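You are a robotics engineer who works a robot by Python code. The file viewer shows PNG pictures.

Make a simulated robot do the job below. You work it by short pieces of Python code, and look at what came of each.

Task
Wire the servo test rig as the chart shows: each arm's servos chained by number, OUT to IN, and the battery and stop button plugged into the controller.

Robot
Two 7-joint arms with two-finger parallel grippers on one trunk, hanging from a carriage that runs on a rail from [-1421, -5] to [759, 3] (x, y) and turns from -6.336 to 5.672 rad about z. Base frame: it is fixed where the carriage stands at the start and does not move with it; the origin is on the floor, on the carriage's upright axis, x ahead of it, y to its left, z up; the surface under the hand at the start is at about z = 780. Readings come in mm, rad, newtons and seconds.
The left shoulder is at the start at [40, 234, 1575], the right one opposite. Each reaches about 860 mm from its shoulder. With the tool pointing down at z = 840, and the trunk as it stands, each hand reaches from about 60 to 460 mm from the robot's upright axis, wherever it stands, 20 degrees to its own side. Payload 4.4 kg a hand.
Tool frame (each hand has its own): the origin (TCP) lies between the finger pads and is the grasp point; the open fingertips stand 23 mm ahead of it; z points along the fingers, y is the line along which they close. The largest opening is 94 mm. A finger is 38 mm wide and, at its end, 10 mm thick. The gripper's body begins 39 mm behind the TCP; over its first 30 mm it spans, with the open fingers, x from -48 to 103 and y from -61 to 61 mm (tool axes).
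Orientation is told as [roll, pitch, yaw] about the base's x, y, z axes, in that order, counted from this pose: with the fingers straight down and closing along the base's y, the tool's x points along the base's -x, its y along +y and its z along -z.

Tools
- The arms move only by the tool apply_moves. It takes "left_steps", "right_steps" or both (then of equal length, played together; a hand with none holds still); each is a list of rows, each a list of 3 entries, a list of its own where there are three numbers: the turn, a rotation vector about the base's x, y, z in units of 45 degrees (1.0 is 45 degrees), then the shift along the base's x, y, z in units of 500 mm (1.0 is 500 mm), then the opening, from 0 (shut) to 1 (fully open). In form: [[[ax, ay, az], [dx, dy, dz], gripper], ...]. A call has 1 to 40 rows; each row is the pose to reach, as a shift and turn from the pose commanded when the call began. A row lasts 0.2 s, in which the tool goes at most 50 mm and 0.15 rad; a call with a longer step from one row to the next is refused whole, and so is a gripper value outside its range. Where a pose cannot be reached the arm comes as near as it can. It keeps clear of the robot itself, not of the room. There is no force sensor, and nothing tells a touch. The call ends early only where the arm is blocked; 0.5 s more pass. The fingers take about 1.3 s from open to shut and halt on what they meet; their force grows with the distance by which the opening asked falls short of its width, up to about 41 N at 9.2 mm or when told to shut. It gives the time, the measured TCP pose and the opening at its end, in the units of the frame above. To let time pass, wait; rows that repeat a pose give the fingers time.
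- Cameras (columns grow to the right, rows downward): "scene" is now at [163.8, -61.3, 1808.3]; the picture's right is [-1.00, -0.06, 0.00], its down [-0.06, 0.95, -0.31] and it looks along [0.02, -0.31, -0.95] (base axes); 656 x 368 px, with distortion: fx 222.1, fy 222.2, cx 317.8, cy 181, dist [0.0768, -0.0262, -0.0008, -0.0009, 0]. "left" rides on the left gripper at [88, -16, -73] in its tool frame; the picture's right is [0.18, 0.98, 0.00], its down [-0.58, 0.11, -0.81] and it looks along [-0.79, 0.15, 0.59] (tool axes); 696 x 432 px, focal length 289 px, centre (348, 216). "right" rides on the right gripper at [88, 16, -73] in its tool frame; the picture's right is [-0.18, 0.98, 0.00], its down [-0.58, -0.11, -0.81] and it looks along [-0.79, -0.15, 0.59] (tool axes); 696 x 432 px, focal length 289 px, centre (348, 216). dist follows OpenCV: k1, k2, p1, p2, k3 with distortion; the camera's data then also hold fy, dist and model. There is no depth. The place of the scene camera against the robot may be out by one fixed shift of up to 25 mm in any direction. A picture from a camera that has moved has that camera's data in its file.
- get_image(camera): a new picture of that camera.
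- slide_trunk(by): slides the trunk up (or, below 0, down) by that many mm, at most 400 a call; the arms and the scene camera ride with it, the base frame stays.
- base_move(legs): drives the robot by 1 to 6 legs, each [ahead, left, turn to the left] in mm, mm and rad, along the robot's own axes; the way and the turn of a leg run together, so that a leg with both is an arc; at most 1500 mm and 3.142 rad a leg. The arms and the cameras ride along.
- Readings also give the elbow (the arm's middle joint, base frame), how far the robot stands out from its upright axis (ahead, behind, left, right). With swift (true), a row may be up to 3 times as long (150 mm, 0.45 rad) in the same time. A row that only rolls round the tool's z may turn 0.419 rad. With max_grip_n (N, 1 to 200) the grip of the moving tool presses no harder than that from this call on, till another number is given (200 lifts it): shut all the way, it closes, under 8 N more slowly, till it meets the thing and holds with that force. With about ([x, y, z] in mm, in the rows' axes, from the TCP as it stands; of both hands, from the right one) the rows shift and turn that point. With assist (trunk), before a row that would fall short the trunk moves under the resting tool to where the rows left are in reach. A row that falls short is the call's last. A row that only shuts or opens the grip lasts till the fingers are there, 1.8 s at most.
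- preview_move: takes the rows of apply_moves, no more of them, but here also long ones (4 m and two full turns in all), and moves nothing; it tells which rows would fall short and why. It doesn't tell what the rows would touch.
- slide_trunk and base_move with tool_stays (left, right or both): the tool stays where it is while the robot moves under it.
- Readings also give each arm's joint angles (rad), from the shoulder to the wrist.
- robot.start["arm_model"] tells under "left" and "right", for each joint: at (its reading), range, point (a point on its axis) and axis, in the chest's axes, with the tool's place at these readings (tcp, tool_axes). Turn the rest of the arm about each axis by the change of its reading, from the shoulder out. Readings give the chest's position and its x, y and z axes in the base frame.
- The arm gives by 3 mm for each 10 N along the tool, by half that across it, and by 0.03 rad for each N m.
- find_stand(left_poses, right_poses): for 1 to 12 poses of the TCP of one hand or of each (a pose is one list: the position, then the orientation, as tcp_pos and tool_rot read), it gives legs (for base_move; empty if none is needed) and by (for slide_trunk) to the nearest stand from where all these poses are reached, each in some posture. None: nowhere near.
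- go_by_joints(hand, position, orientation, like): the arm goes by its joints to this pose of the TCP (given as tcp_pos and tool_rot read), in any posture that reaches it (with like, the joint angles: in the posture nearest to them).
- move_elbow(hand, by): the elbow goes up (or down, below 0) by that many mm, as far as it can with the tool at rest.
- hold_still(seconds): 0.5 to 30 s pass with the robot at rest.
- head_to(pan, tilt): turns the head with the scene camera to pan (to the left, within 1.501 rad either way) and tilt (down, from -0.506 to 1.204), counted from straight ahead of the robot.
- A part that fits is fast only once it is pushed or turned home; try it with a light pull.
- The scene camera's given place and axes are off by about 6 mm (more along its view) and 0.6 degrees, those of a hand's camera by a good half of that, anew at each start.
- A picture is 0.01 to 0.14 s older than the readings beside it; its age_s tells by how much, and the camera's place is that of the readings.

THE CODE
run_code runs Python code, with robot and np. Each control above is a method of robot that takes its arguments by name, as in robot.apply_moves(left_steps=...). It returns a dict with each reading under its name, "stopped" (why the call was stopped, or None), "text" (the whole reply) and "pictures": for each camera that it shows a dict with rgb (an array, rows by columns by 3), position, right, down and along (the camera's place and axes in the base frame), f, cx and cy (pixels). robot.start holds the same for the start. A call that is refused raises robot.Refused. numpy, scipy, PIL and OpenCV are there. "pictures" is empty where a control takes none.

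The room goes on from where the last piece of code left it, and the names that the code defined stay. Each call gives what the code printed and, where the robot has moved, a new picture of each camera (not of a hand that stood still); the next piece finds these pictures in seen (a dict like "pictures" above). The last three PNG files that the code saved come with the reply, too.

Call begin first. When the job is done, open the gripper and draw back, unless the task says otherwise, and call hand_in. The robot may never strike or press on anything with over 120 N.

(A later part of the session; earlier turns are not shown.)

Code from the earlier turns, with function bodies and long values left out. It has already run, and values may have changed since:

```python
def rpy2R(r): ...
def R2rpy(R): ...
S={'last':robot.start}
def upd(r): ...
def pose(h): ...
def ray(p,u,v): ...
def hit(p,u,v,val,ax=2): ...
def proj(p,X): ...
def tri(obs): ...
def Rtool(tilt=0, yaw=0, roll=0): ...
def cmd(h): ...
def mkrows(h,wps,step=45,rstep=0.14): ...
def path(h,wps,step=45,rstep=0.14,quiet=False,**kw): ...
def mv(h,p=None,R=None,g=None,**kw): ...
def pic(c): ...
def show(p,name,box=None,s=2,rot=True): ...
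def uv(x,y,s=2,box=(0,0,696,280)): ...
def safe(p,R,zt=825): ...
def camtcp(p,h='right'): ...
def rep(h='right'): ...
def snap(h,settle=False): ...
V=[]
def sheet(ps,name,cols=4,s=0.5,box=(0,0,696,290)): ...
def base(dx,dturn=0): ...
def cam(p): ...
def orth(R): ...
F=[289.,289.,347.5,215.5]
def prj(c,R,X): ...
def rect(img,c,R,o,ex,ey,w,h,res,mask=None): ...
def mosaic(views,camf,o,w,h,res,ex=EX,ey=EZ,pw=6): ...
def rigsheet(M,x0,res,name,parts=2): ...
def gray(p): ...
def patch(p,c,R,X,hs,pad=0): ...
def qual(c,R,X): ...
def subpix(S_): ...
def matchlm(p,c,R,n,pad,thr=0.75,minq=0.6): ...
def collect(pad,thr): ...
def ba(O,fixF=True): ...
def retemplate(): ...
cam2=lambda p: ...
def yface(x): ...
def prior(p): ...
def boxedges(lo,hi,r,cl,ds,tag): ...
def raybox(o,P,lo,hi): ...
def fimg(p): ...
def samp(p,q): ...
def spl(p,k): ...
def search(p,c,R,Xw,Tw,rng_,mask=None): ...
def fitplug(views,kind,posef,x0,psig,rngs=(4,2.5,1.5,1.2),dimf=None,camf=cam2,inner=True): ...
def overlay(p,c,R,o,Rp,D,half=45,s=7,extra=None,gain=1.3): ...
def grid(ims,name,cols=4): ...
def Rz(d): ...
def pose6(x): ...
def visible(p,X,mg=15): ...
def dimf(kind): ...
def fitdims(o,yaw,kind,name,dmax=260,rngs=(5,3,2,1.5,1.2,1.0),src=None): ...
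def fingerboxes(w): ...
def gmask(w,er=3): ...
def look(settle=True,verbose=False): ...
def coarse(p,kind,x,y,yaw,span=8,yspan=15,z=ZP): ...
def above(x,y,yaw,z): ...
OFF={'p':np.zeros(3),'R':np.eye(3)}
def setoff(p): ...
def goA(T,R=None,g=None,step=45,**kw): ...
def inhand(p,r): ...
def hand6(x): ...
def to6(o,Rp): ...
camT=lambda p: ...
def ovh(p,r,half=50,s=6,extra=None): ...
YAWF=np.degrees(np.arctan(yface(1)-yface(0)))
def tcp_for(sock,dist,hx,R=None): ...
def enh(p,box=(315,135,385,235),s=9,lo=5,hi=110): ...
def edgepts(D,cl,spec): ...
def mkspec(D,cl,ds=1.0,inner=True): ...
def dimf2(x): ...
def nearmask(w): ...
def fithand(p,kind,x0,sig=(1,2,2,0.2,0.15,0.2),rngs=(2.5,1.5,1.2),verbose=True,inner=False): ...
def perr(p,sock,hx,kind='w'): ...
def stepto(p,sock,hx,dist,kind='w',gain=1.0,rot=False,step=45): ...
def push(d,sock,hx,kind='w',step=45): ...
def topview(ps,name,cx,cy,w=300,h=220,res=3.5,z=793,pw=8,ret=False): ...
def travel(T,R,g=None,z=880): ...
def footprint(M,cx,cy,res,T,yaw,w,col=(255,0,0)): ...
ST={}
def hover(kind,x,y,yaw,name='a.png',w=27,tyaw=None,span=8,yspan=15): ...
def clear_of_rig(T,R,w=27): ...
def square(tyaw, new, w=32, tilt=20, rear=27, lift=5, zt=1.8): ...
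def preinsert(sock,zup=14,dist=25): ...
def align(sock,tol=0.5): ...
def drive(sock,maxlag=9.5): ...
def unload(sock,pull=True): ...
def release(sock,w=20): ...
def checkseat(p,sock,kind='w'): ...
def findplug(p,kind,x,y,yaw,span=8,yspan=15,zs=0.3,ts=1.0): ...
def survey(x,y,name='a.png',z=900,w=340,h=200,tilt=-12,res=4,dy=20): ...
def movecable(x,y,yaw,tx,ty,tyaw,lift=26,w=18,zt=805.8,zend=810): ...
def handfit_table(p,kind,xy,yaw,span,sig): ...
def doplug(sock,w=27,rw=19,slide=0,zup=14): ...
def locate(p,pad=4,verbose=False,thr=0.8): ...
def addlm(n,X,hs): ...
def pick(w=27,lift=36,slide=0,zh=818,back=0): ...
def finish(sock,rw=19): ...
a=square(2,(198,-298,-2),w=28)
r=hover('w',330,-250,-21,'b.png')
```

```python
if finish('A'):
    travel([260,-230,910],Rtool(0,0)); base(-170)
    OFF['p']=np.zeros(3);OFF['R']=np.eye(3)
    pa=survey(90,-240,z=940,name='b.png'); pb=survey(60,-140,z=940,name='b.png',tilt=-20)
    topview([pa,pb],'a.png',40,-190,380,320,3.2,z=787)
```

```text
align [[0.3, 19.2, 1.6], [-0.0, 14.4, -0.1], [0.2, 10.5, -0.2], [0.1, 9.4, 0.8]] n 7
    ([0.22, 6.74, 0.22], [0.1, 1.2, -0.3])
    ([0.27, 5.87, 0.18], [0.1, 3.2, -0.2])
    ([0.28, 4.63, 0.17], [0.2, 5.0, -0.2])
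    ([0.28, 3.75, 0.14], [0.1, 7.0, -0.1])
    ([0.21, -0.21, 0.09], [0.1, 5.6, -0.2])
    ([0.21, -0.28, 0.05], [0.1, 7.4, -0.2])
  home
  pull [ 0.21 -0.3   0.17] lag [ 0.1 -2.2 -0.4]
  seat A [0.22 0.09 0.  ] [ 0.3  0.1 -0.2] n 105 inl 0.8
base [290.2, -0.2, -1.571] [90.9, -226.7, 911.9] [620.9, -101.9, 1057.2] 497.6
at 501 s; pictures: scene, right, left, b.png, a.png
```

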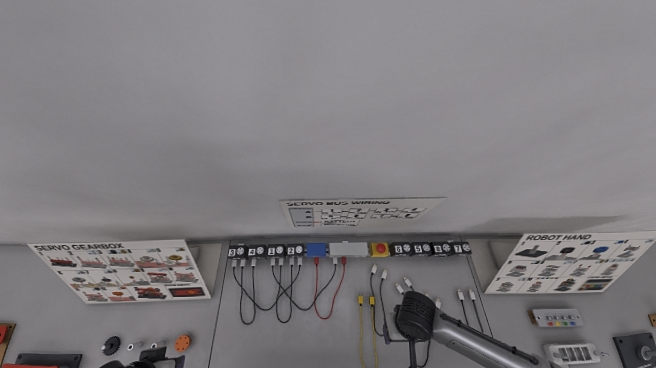

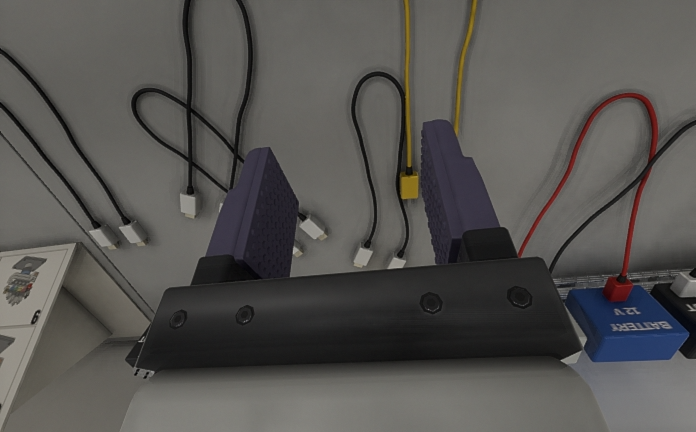

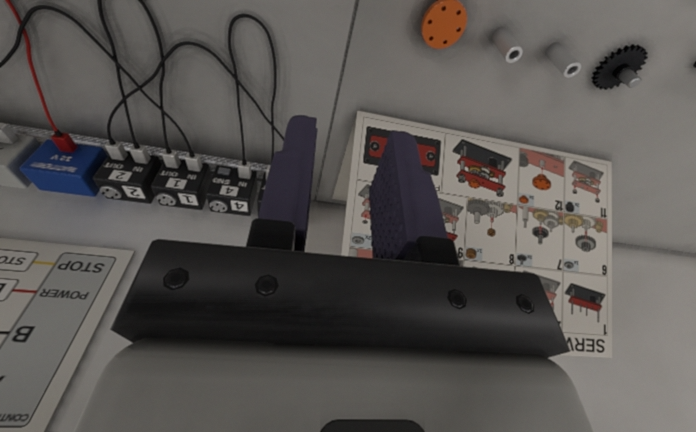

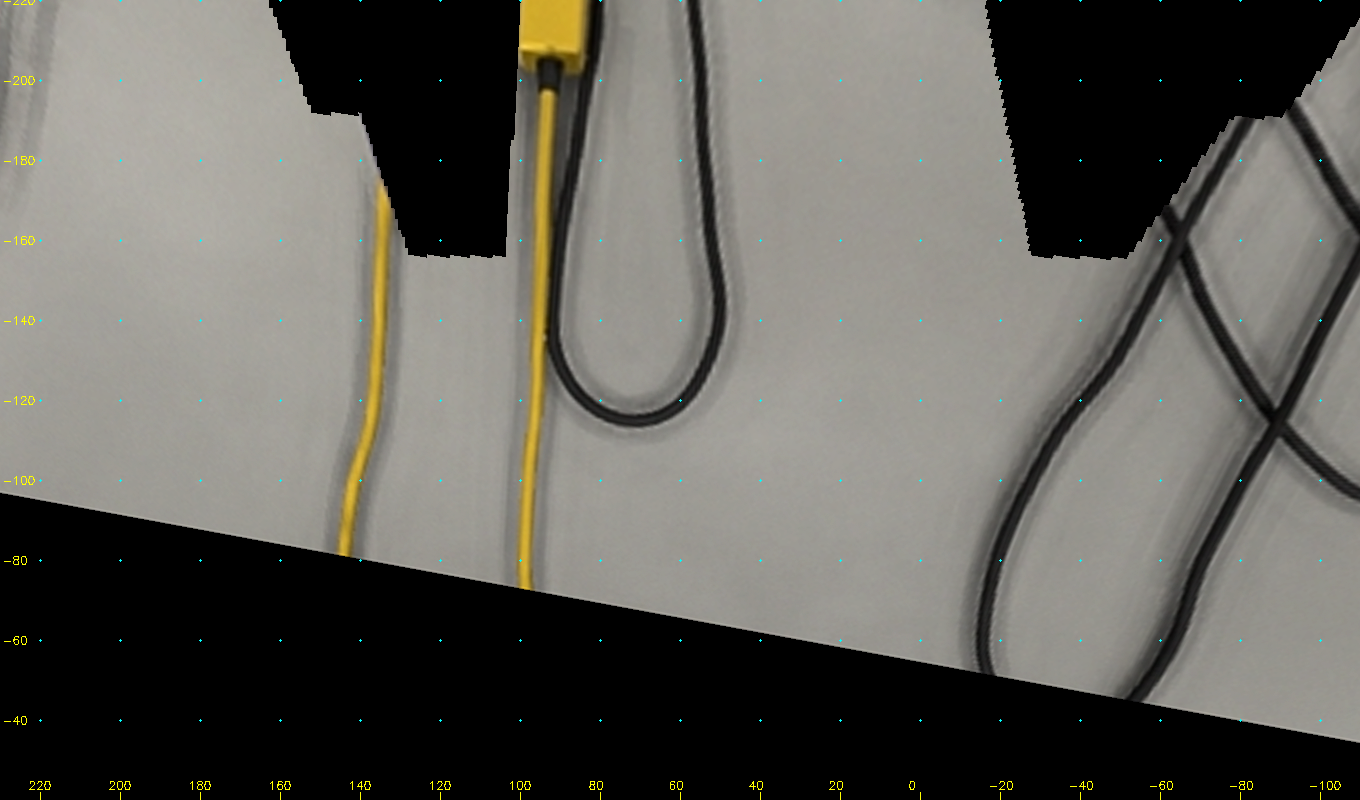

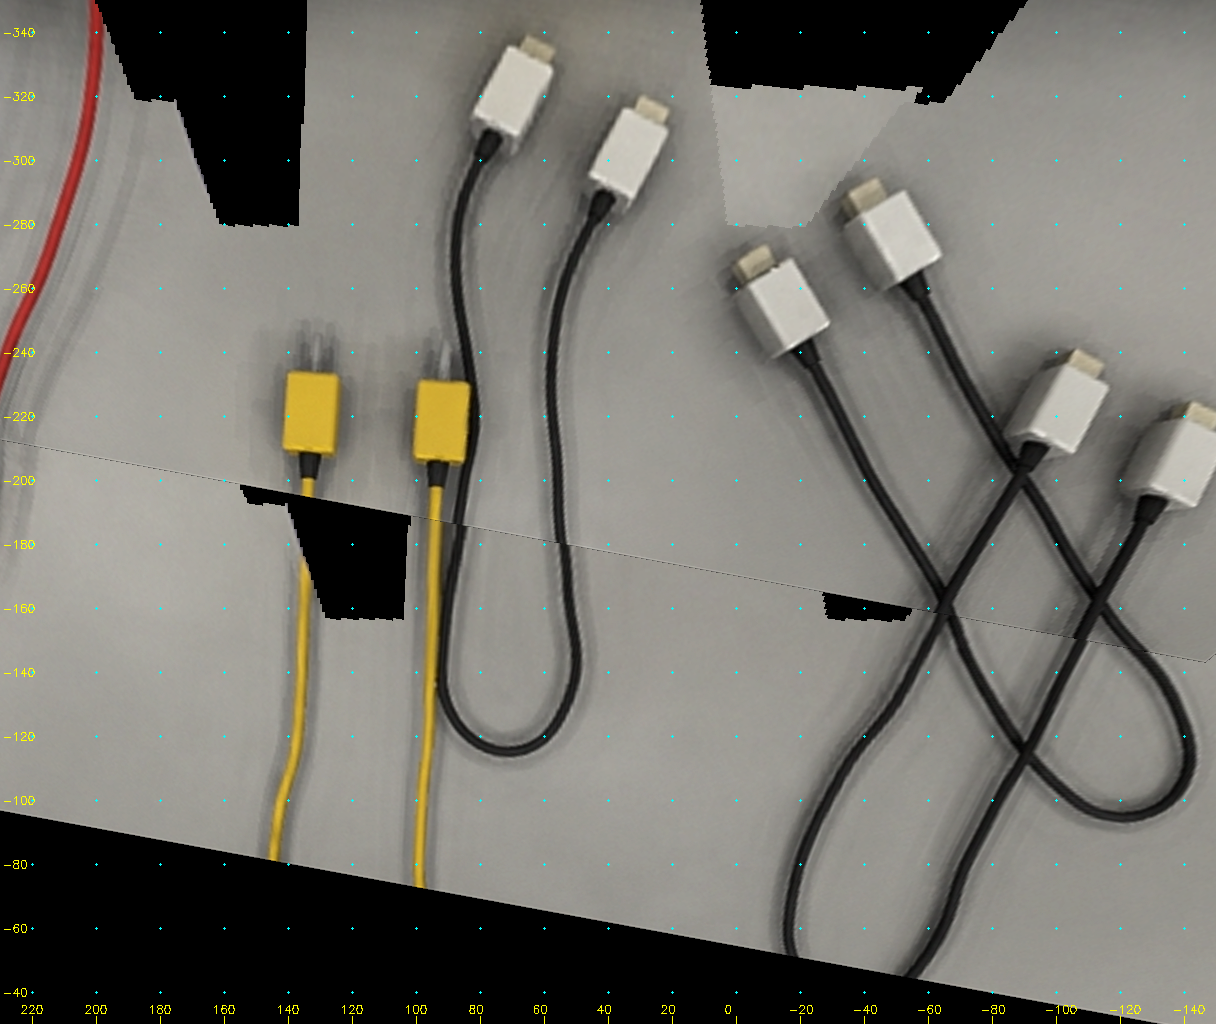

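```python
travel([80,-230,920],Rtool(0,0)); base(-270)
OFF['p']=np.zeros(3);OFF['R']=np.eye(3)
pa=survey(-200,-200,z=935,dy=-20)
r=hover('w',-220,-245,0,'b.png')
```

```text
base [21.9, 1.0, -1.582] [-187.5, -229.9, 919.4] [351.4, -103.5, 1058.1] 504.1
  loc [-219.37 -227.    875.71] n 16 res 0.021 sd [0.08 0.11 0.11] vs prior [-0.33 -0.11  0.37]
  plug [-224.08 -244.78  787.18    0.45   -0.09    0.22] n 126 med 0.11 inl 0.98 score 17.6
  clear 90.6
at 507 s; pictures: scene, right, left, a.png, b.png
```

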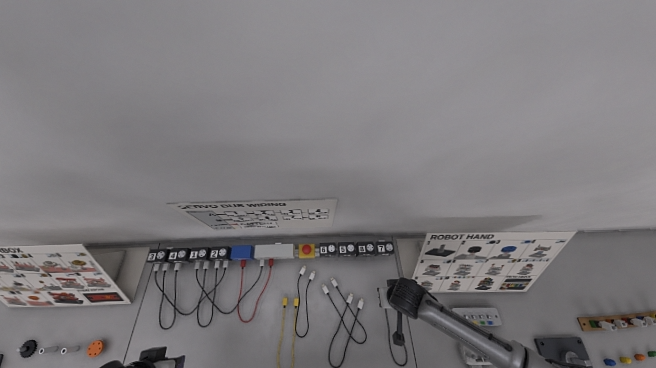

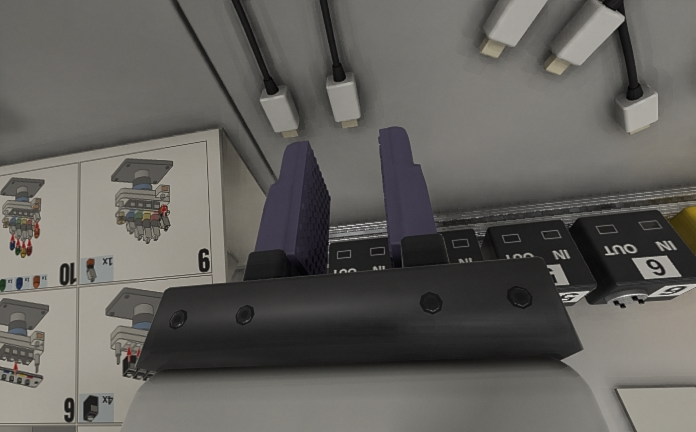

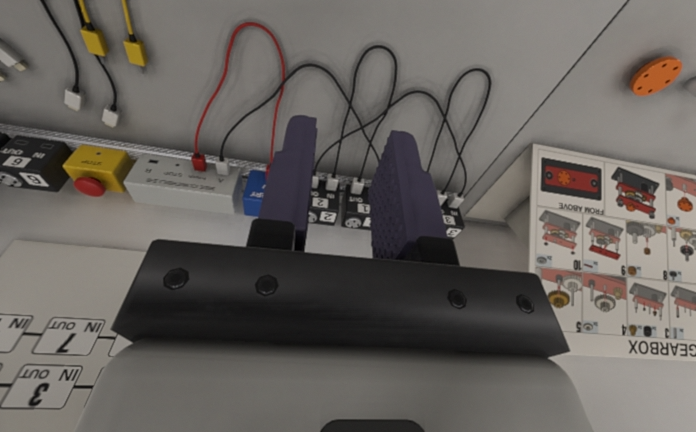

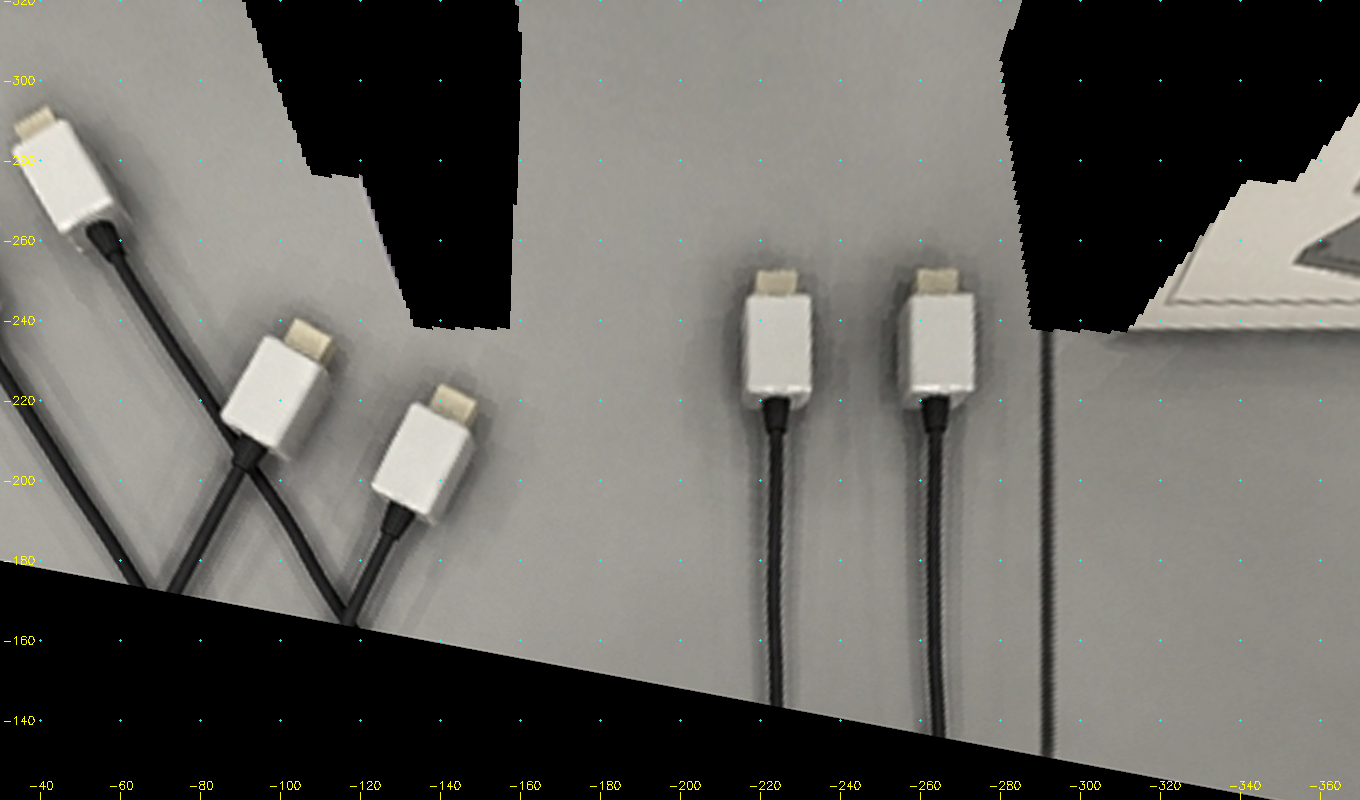

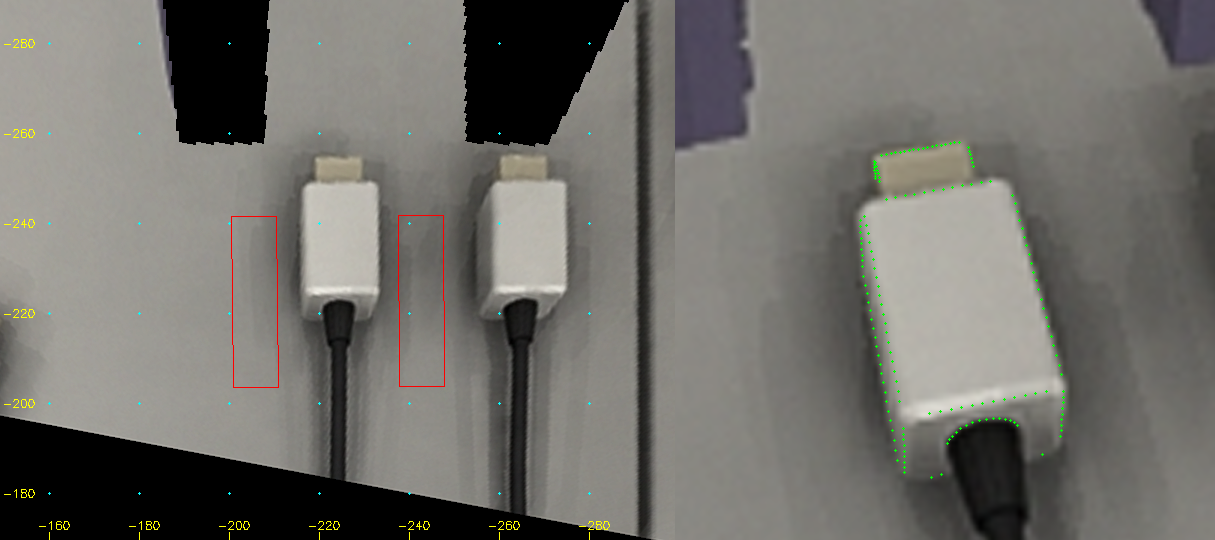

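```python
def hit2(p,u,v,val,ax=2):
    d=p['R']@np.array([(u-F[2])/F[0],(v-F[3])/F[0],1]); return p['c']+d*(val-p['c'][ax])/d[ax]
p=ST['ph']; c0=hit2(p,220,129,782); print(c0,hit2(p,228,275,c0[0],0))
print(hit2(V[-1],103,44,782), hit2(V[-1],92,316,c0[0],0))
print(S['last']['right_elbow'])
pick(27); preinsert('8in',14)
if finish('8in'):
    survey(-200,-230,z=935,dy=-10)
```

```text
[-312.216 -242.946  782.   ] [-312.216 -293.523  866.484]
[-319.001 -242.47   782.   ] [-312.216 -393.996 1043.417]
[-452.7, -51.3, 1186.7]
  hand [ -0.27 -21.67 -32.12  -0.08  -0.01   0.05] n 113 med 0.17 inl 0.96 sd [0.08 0.33 0.33 0.28 0.14 0.19]
  hand [ -0.84 -22.79 -18.37  -0.13  -0.06   0.01] n 101 med 0.12 inl 0.92 sd [0.08 0.32 0.28 0.26 0.1  0.19]
  z by readings -18.65
  width 14.9
  loc [-147.69 -313.9   838.36] n 11 res 0.026 sd [0.04 0.03 0.04] vs prior [-0.03  0.41 -0.08]
  hand [  0.11 -22.88 -18.28  -0.    -0.02  -0.  ] n 65 med 0.11 inl 0.89 sd [0.07 0.26 0.22 0.1  0.13 0.1 ]
  hand [  0.19 -22.48 -18.    -0.01   0.28  -0.  ] n 65 med 0.11 inl 0.91 sd [0.2  0.82 0.63 0.18 0.41 0.2 ]
  err [ 2.335 24.454 -0.849] [-0.024 -0.063 -0.122]
  align [[-0.4, 18.7, 0.4], [-0.4, 14.8, 1.3], [-0.4, 10.8, 0.3], [-0.4, 8.8, 0.7], [0.8, 12.5, 0.4], [-0.3, 11.3, 0.2]] n 18
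    ([0.58, 7.09, 0.67], [0.6, 1.6, 0.3])
    ([0.54, 6.82, 0.67], [0.7, 4.3, 0.4])
    ([0.24, 4.57, 0.69], [0.3, 5.0, 0.5])
    ([0.21, 1.71, 0.68], [0.3, 5.1, 0.4])
    ([0.26, 0.3, 0.62], [0.4, 6.7, 0.4])
    ([0.26, 0.27, 0.62], [0.4, 8.1, 0.5])
  home
  pull [0.26 0.33 0.76] lag [ 0.1 -2.2 -0.2]
  seat 8in [ 0.26 -0.24  0.01] [ 0.7 -0.8 -0.6] n 98 inl 0.89
at 537 s; pictures: scene, right, a.png
```

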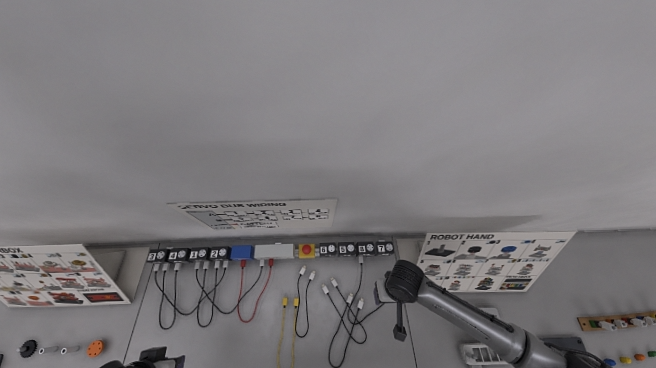

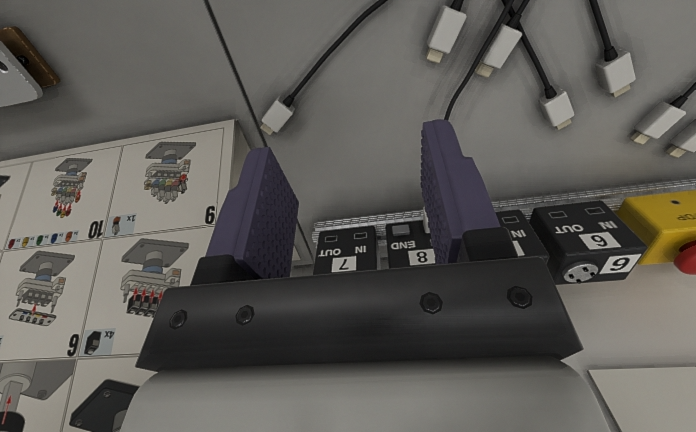

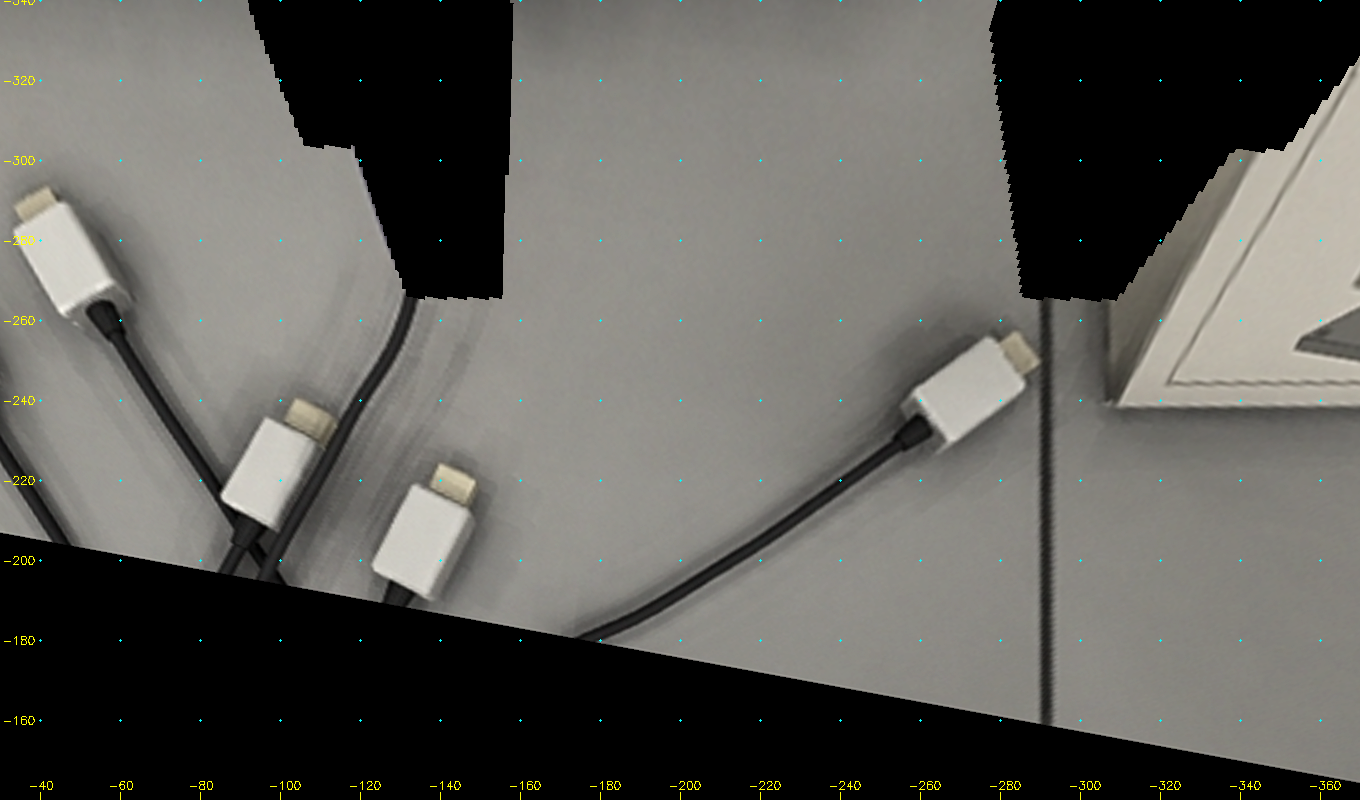

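```python
pa=survey(-150,-150,z=940,dy=-30,tilt=-20,h=220)
r=hover('w',-281,-250,-52,'b.png',tyaw=-52)
```

```text
loc [-263.7  -235.36  876.93] n 10 res 0.026 sd [0.09 0.13 0.11] vs prior [-0.39 -0.22  0.2 ]
  plug [-280.84 -248.75  787.14  -53.56   -0.02    0.21] n 127 med 0.1 inl 0.98 score 18.0
  clear 69.5
at 541 s; pictures: scene, right, a.png, b.png
```

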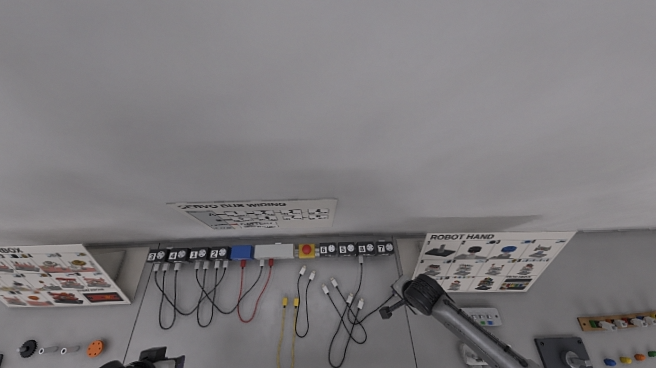

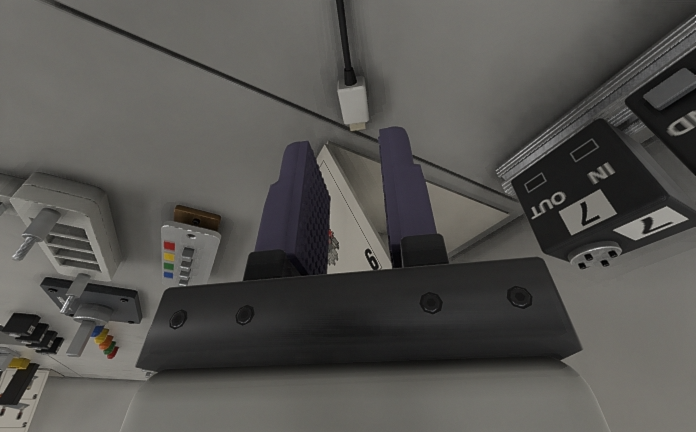

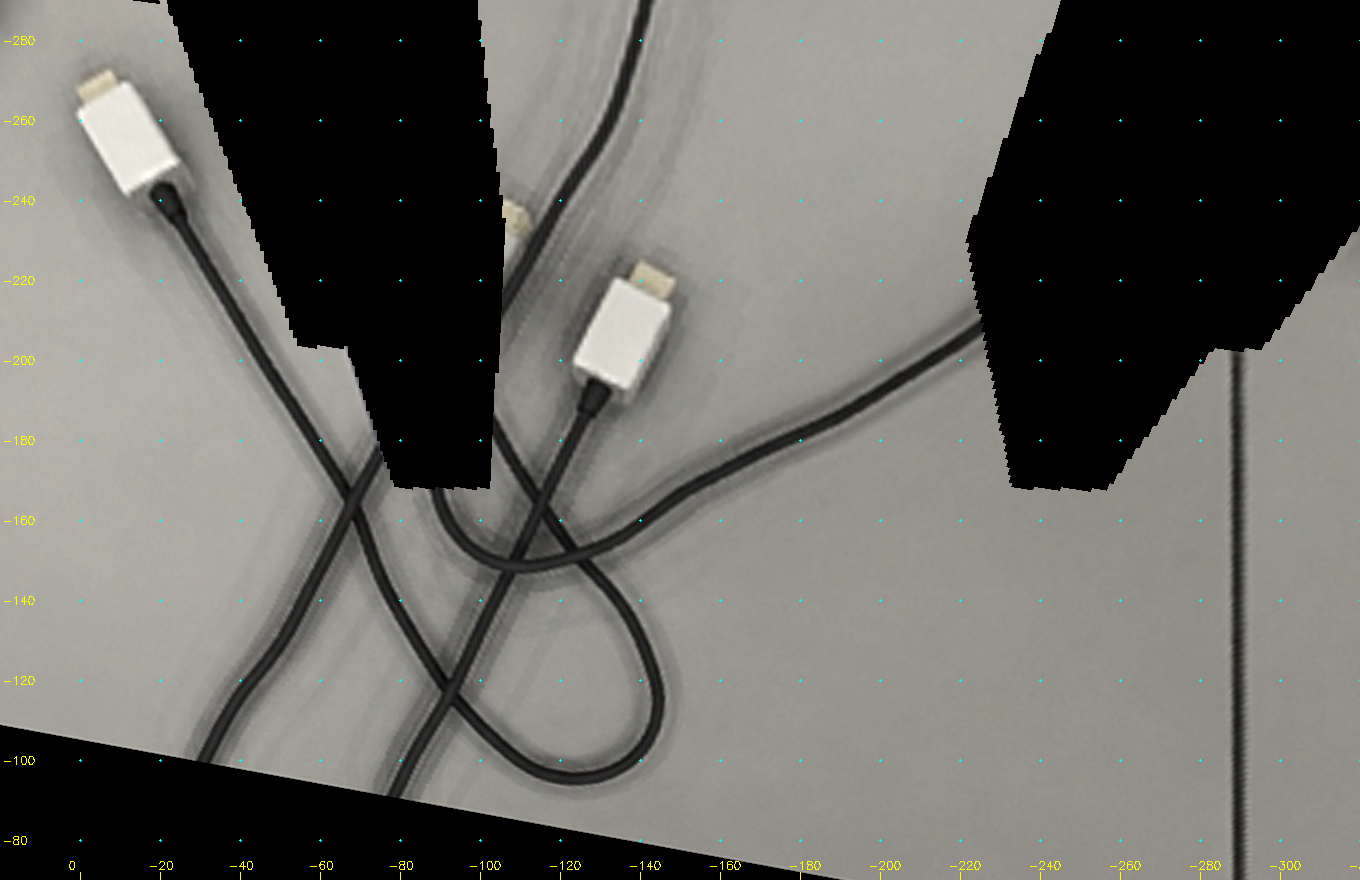

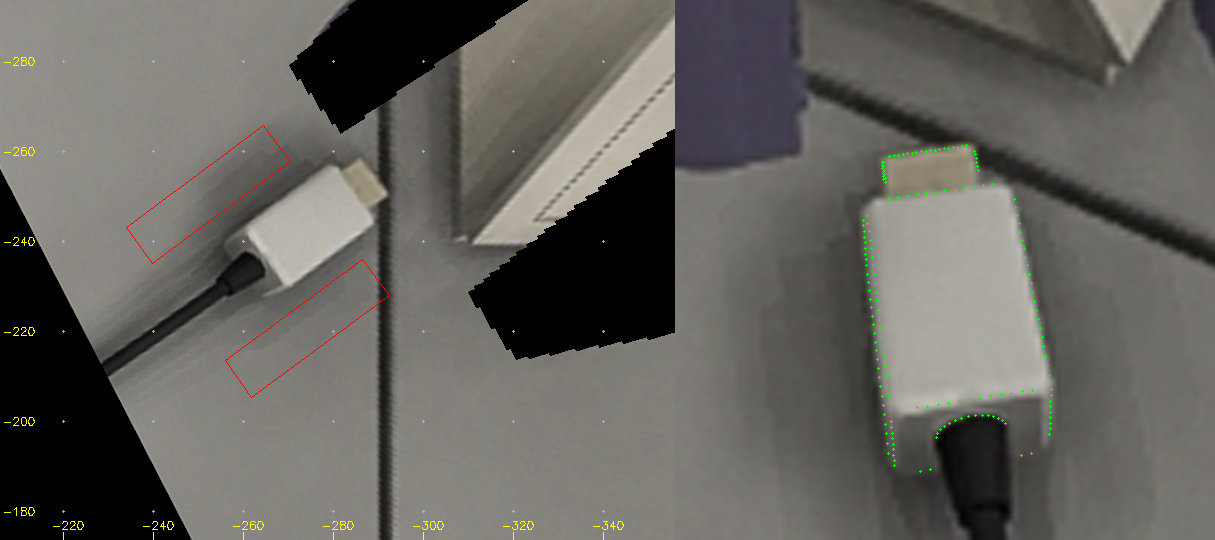

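```python
pick(26)
goA([-238,-245,900],Rtool(0,YAWF),step=15)
setoff(look())
preinsert('7out',58)
```

```text
hand [ -1.28 -19.65 -30.25   0.47   0.35  -0.22] n 111 med 0.16 inl 0.94 sd [0.08 0.32 0.31 0.26 0.14 0.19]
  hand [  0.95 -22.36 -17.59   0.65   0.32  -0.18] n 104 med 0.13 inl 0.93 sd [0.08 0.33 0.27 0.27 0.09 0.19]
  z by readings -17.92
  width 14.7
  loc [-250.95 -313.2   838.23] n 5 res 0.062 sd [0.09 0.18 0.11] vs prior [-1.06 -0.19 -0.04]
  hand [  0.23 -22.45 -17.71  -0.01   0.35  -0.  ] n 66 med 0.15 inl 0.97 sd [0.08 0.26 0.22 0.1  0.13 0.1 ]
  hand [  0.28 -22.35 -17.67   0.01   0.53  -0.  ] n 66 med 0.14 inl 0.95 sd [0.21 0.89 0.68 0.18 0.42 0.2 ]
  err [-0.57  25.965 -0.411] [ 0.309 -0.176 -0.097]
at 552 s; pictures: scene, right
```

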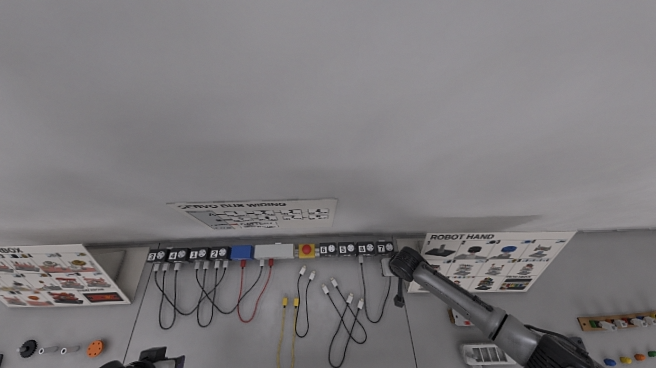

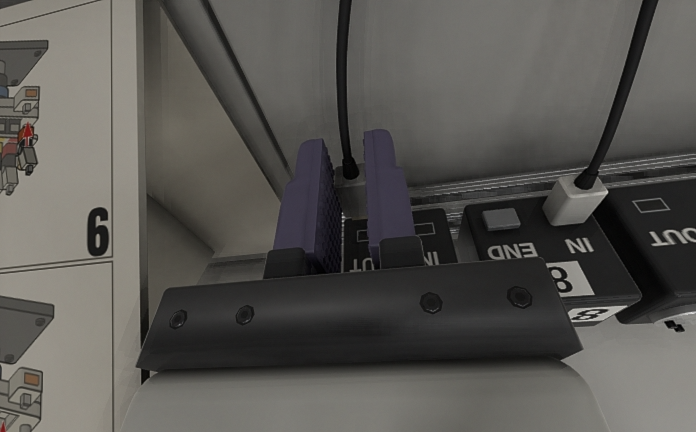

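```python
if finish('7out',21):
    travel([-235,-280,900],Rtool(0,0))
    pa=survey(-100,-215,z=935,dy=-10); pb=survey(-130,-160,z=935,dy=-10,tilt=-20)
    topview([pa,pb],'a.png',-100,-200,380,260,3.5,z=787)
```

```text
align [[-0.9, 17.8, 0.9], [-0.0, 15.4, 0.2], [-0.4, 9.2, -0.1], [-0.5, 12.5, -0.0], [0.5, 11.4, 0.9]] n 6
    ([0.43, 7.12, 0.59], [0.0, 1.5, 0.1])
    ([0.44, 6.12, 0.51], [0.1, 3.5, 0.0])
    ([0.52, 4.6, 0.51], [0.2, 4.9, 0.1])
    ([0.41, 0.85, 0.58], [0.0, 4.2, 0.1])
    ([0.45, 0.15, 0.44], [0.1, 6.5, 0.0])
    ([0.45, 0.11, 0.42], [0.0, 7.4, 0.0])
  home
  pull [0.45 0.11 0.53] lag [ 0.1 -2.3 -0.3]
  seat 7out [ 0.2  -0.32  0.02] [ 0.4 -0.6 -1.3] n 96 inl 0.84
at 574 s; pictures: scene, right, a.png
```

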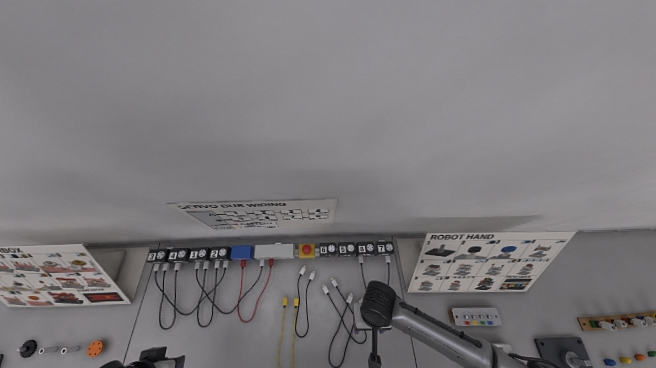

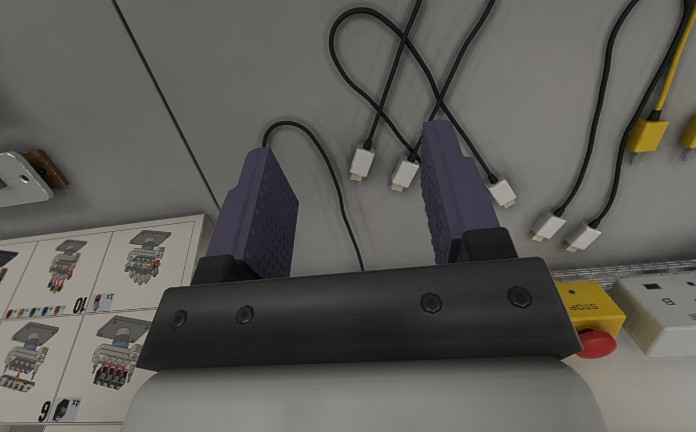

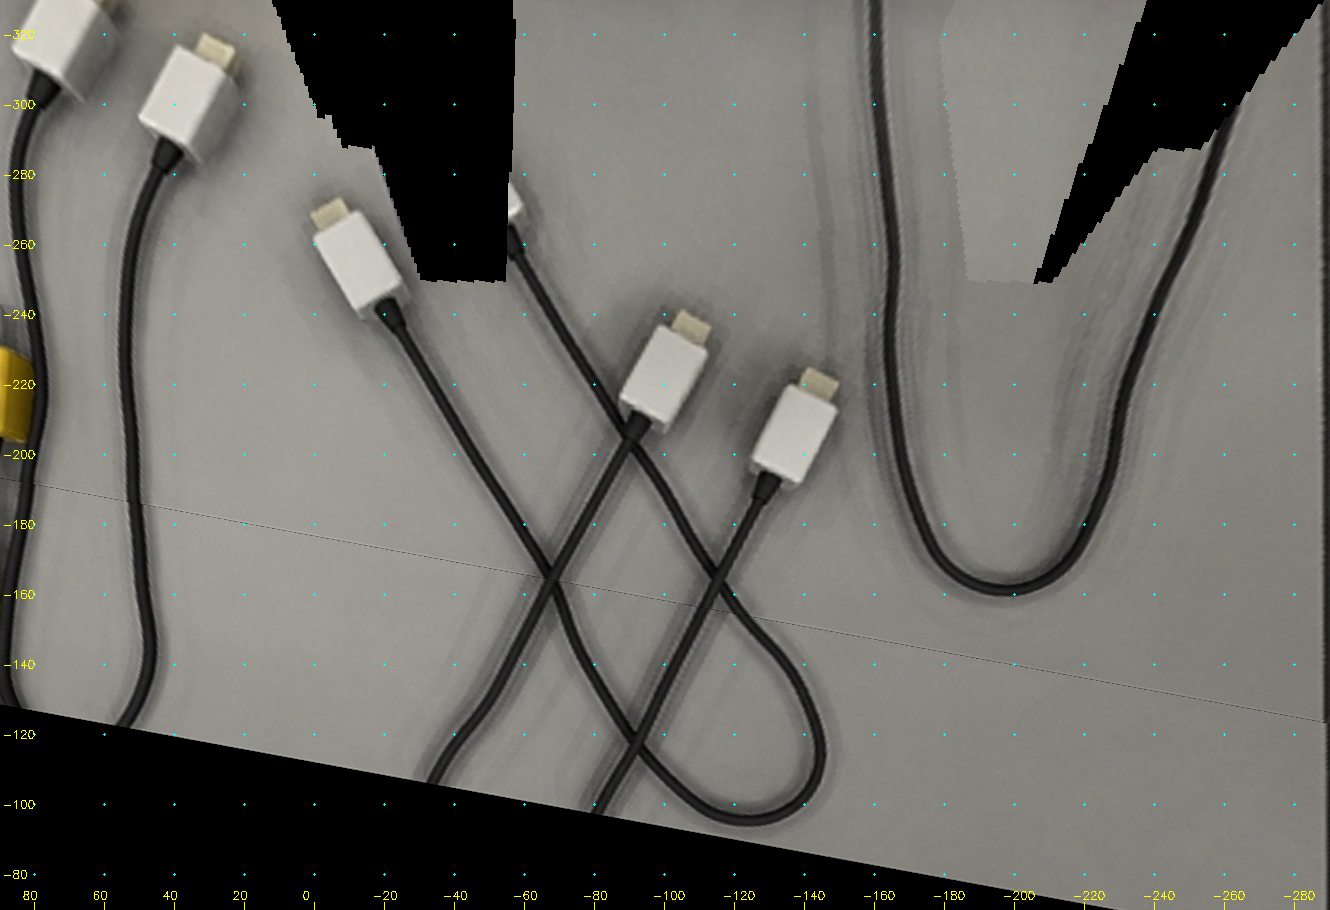

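```python
r=hover('w',-142,-217,-28,'b.png',w=25,tyaw=-28)
if r['inl']>0.8:
    pick(25,slide=10); preinsert('7in',45)
```

```text
loc [-129.34 -199.09  876.08] n 12 res 0.011 sd [0.11 0.11 0.12] vs prior [-0.04  0.51  0.61]
  plug [-141.34 -215.4   787.16  -26.94    0.21    0.23] n 124 med 0.09 inl 0.98 score 18.1
  clear 108.1
  hand [  1.13 -22.7  -34.03   0.45  -0.23   0.1 ] n 111 med 0.21 inl 0.83 sd [0.07 0.41 0.4  0.3  0.14 0.2 ]
  hand [ -0.69 -21.03 -18.12   0.16  -0.28   0.31] n 105 med 0.14 inl 0.94 sd [0.08 0.33 0.29 0.27 0.1  0.19]
  z by readings -18.74
  width 14.8
  loc [-219.37 -313.99  841.35] n 11 res 0.047 sd [0.04 0.11 0.07] vs prior [-0.35  0.86  0.27]
  hand [  0.13 -20.51 -18.48  -0.01  -0.26  -0.  ] n 63 med 0.18 inl 0.89 sd [0.08 0.26 0.22 0.1  0.13 0.1 ]
  hand [  0.23 -20.   -18.14  -0.05   0.08  -0.01] n 62 med 0.13 inl 0.89 sd [0.2  0.8  0.64 0.18 0.41 0.2 ]
  err [ 0.789 27.014  1.979] [-0.237 -0.011 -0.127]
at 587 s; pictures: scene, right, b.png
```

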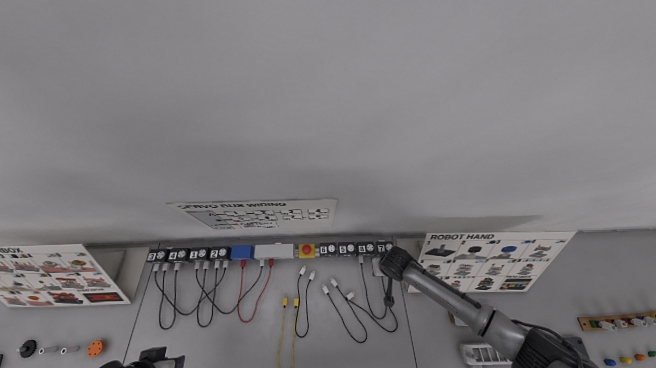

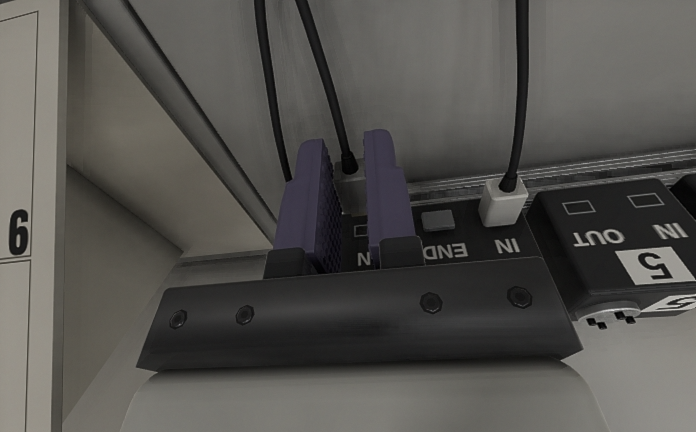

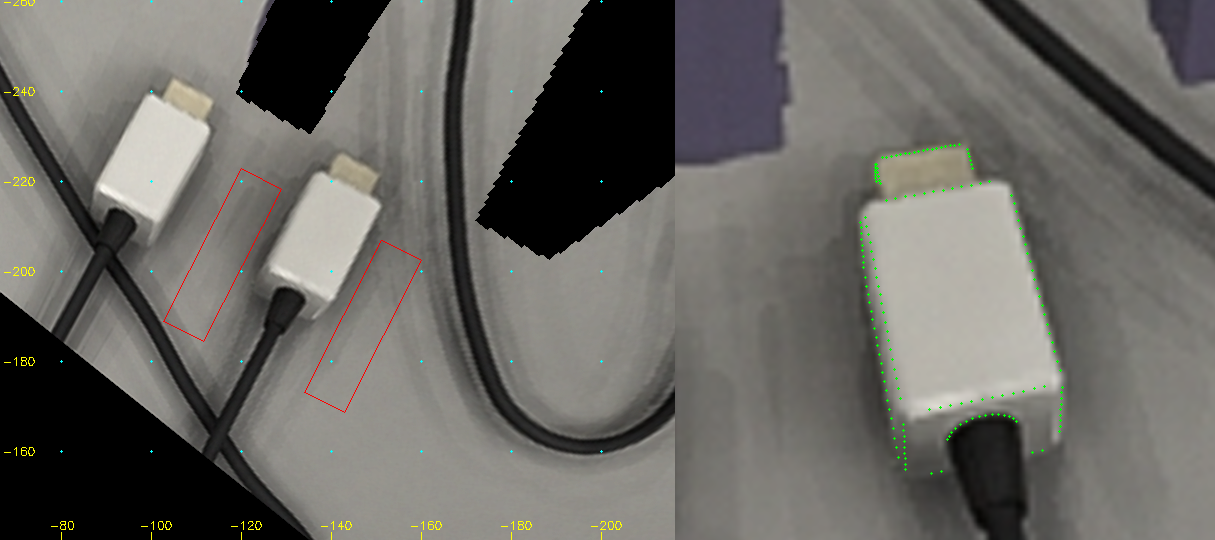

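```python
if finish('7in'):
    pa=survey(-90,-235,z=935,dy=-10); pb=survey(-150,-170,z=935,dy=-10,tilt=-20)
    topview([pa,pb],'a.png',-100,-210,380,260,3.5,z=787)
```

```text
align [[0.7, 18.0, 0.2], [-0.2, 15.1, 0.1], [0.7, 11.5, -0.2], [-0.5, 9.5, 0.9], [-0.4, 12.5, 0.6]] n 11
    ([-0.47, 6.92, 0.62], [-0.3, 1.4, 0.0])
    ([-0.34, 6.67, 0.64], [-0.3, 4.1, 0.1])
    ([-0.17, 4.72, 0.66], [-0.2, 5.1, 0.3])
    ([-0.18, 0.81, 0.74], [-0.1, 4.2, 0.3])
    ([-0.16, 0.33, 0.66], [-0.1, 6.7, 0.3])
    ([-0.16, 0.27, 0.64], [-0.1, 8.1, 0.4])
  home
  pull [-0.15  0.27  0.75] lag [-0.1 -2.3 -0.1]
  seat 7in [-0.19 -0.17  0.01] [ 0.7 -0.7 -0.7] n 100 inl 0.85
at 607 s; pictures: scene, right, a.png
```

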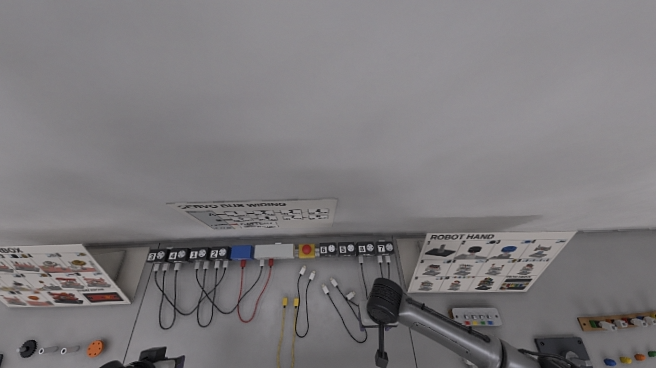

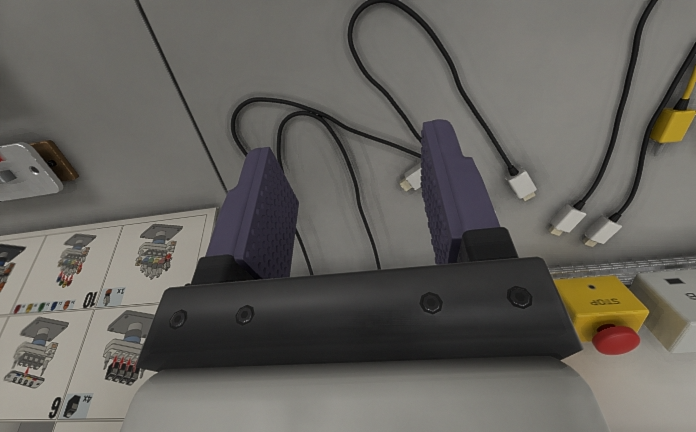

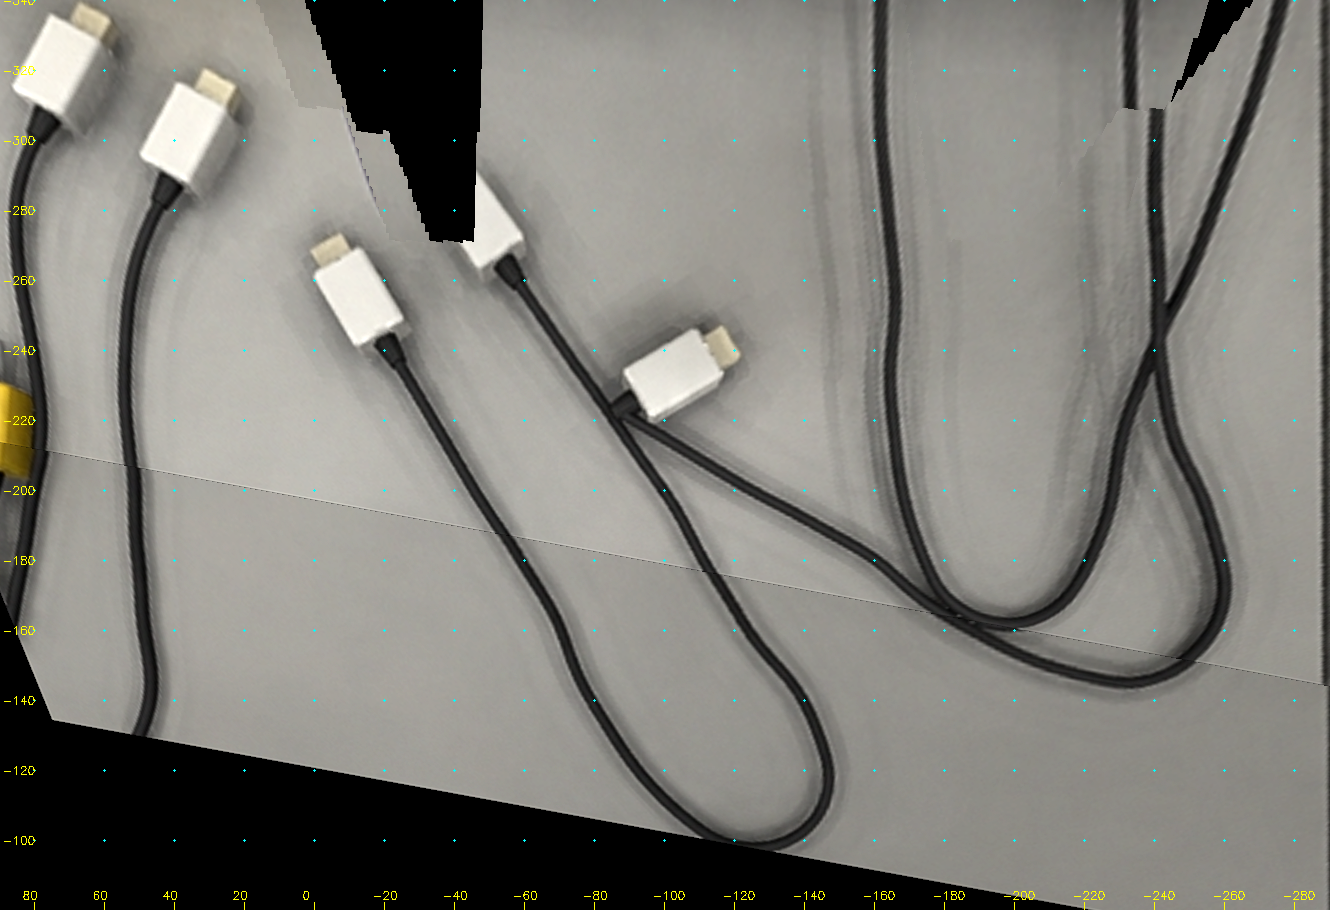

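```python
r=hover('w',-113,-239,-60,'b.png',w=26,tyaw=-55)
```

```text
loc [ -96.16 -229.    876.77] n 16 res 0.03 sd [0.08 0.06 0.09] vs prior [0.13 0.82 0.4 ]
  plug [-112.27 -238.17  787.15  -59.22   -0.07    0.11] n 128 med 0.08 inl 0.97 score 17.8
  clear 77.0
at 610 s; pictures: scene, right, b.png
```

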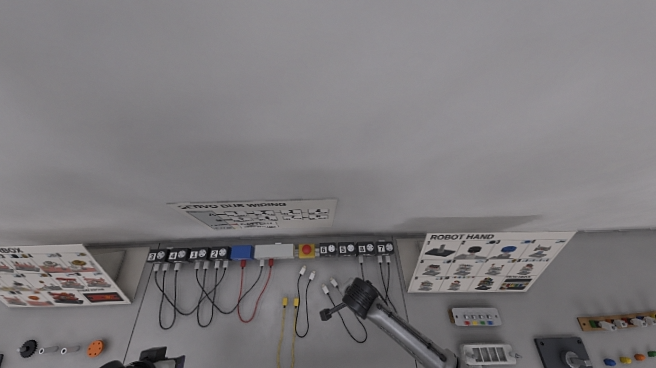

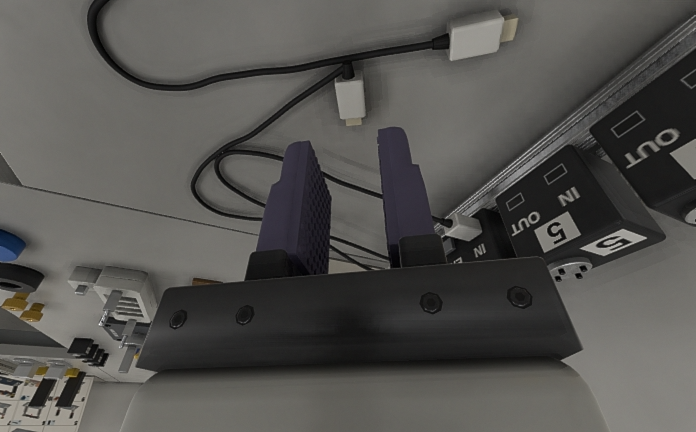

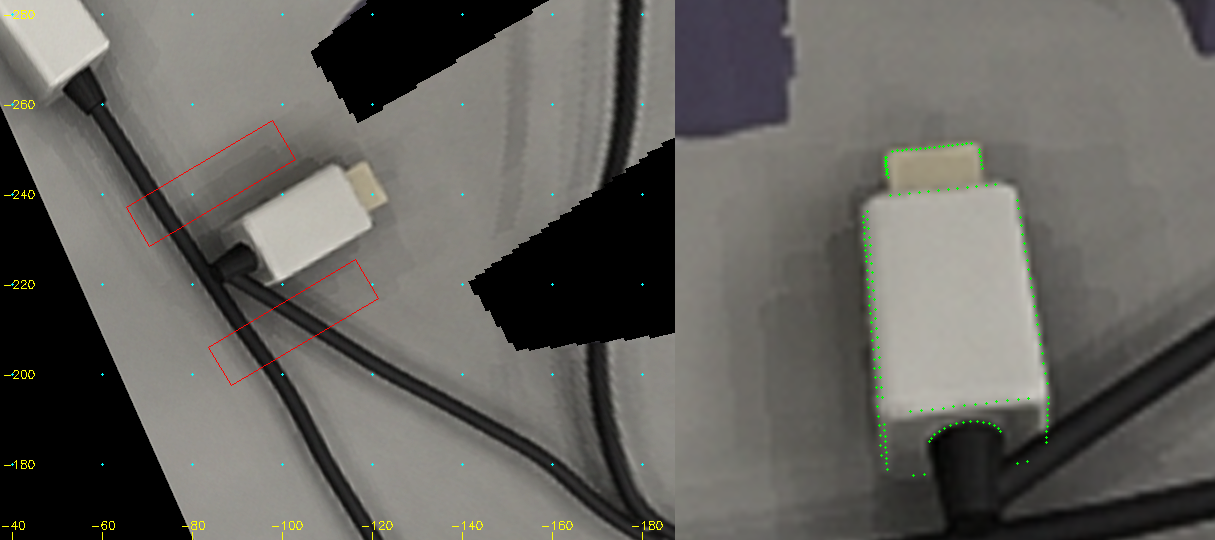

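```python
a=square(-59,(-197,-278,0),w=26,rear=14,lift=36)
pa=survey(-150,-235,z=935,dy=-10); pb=survey(-190,-160,z=935,dy=-10,tilt=-20)
topview([pa,pb],'a.png',-140,-210,380,260,3.5,z=787)
```

```text
clear 56.9
  plug [-111.83 -237.86  787.42  -59.44    0.32   -0.27] n 87 med 0.1 inl 0.91 score 12.2
  corr [  0.9  -1.8 -14.6]
  width 15.5
at 626 s; pictures: scene, right, a.png
```

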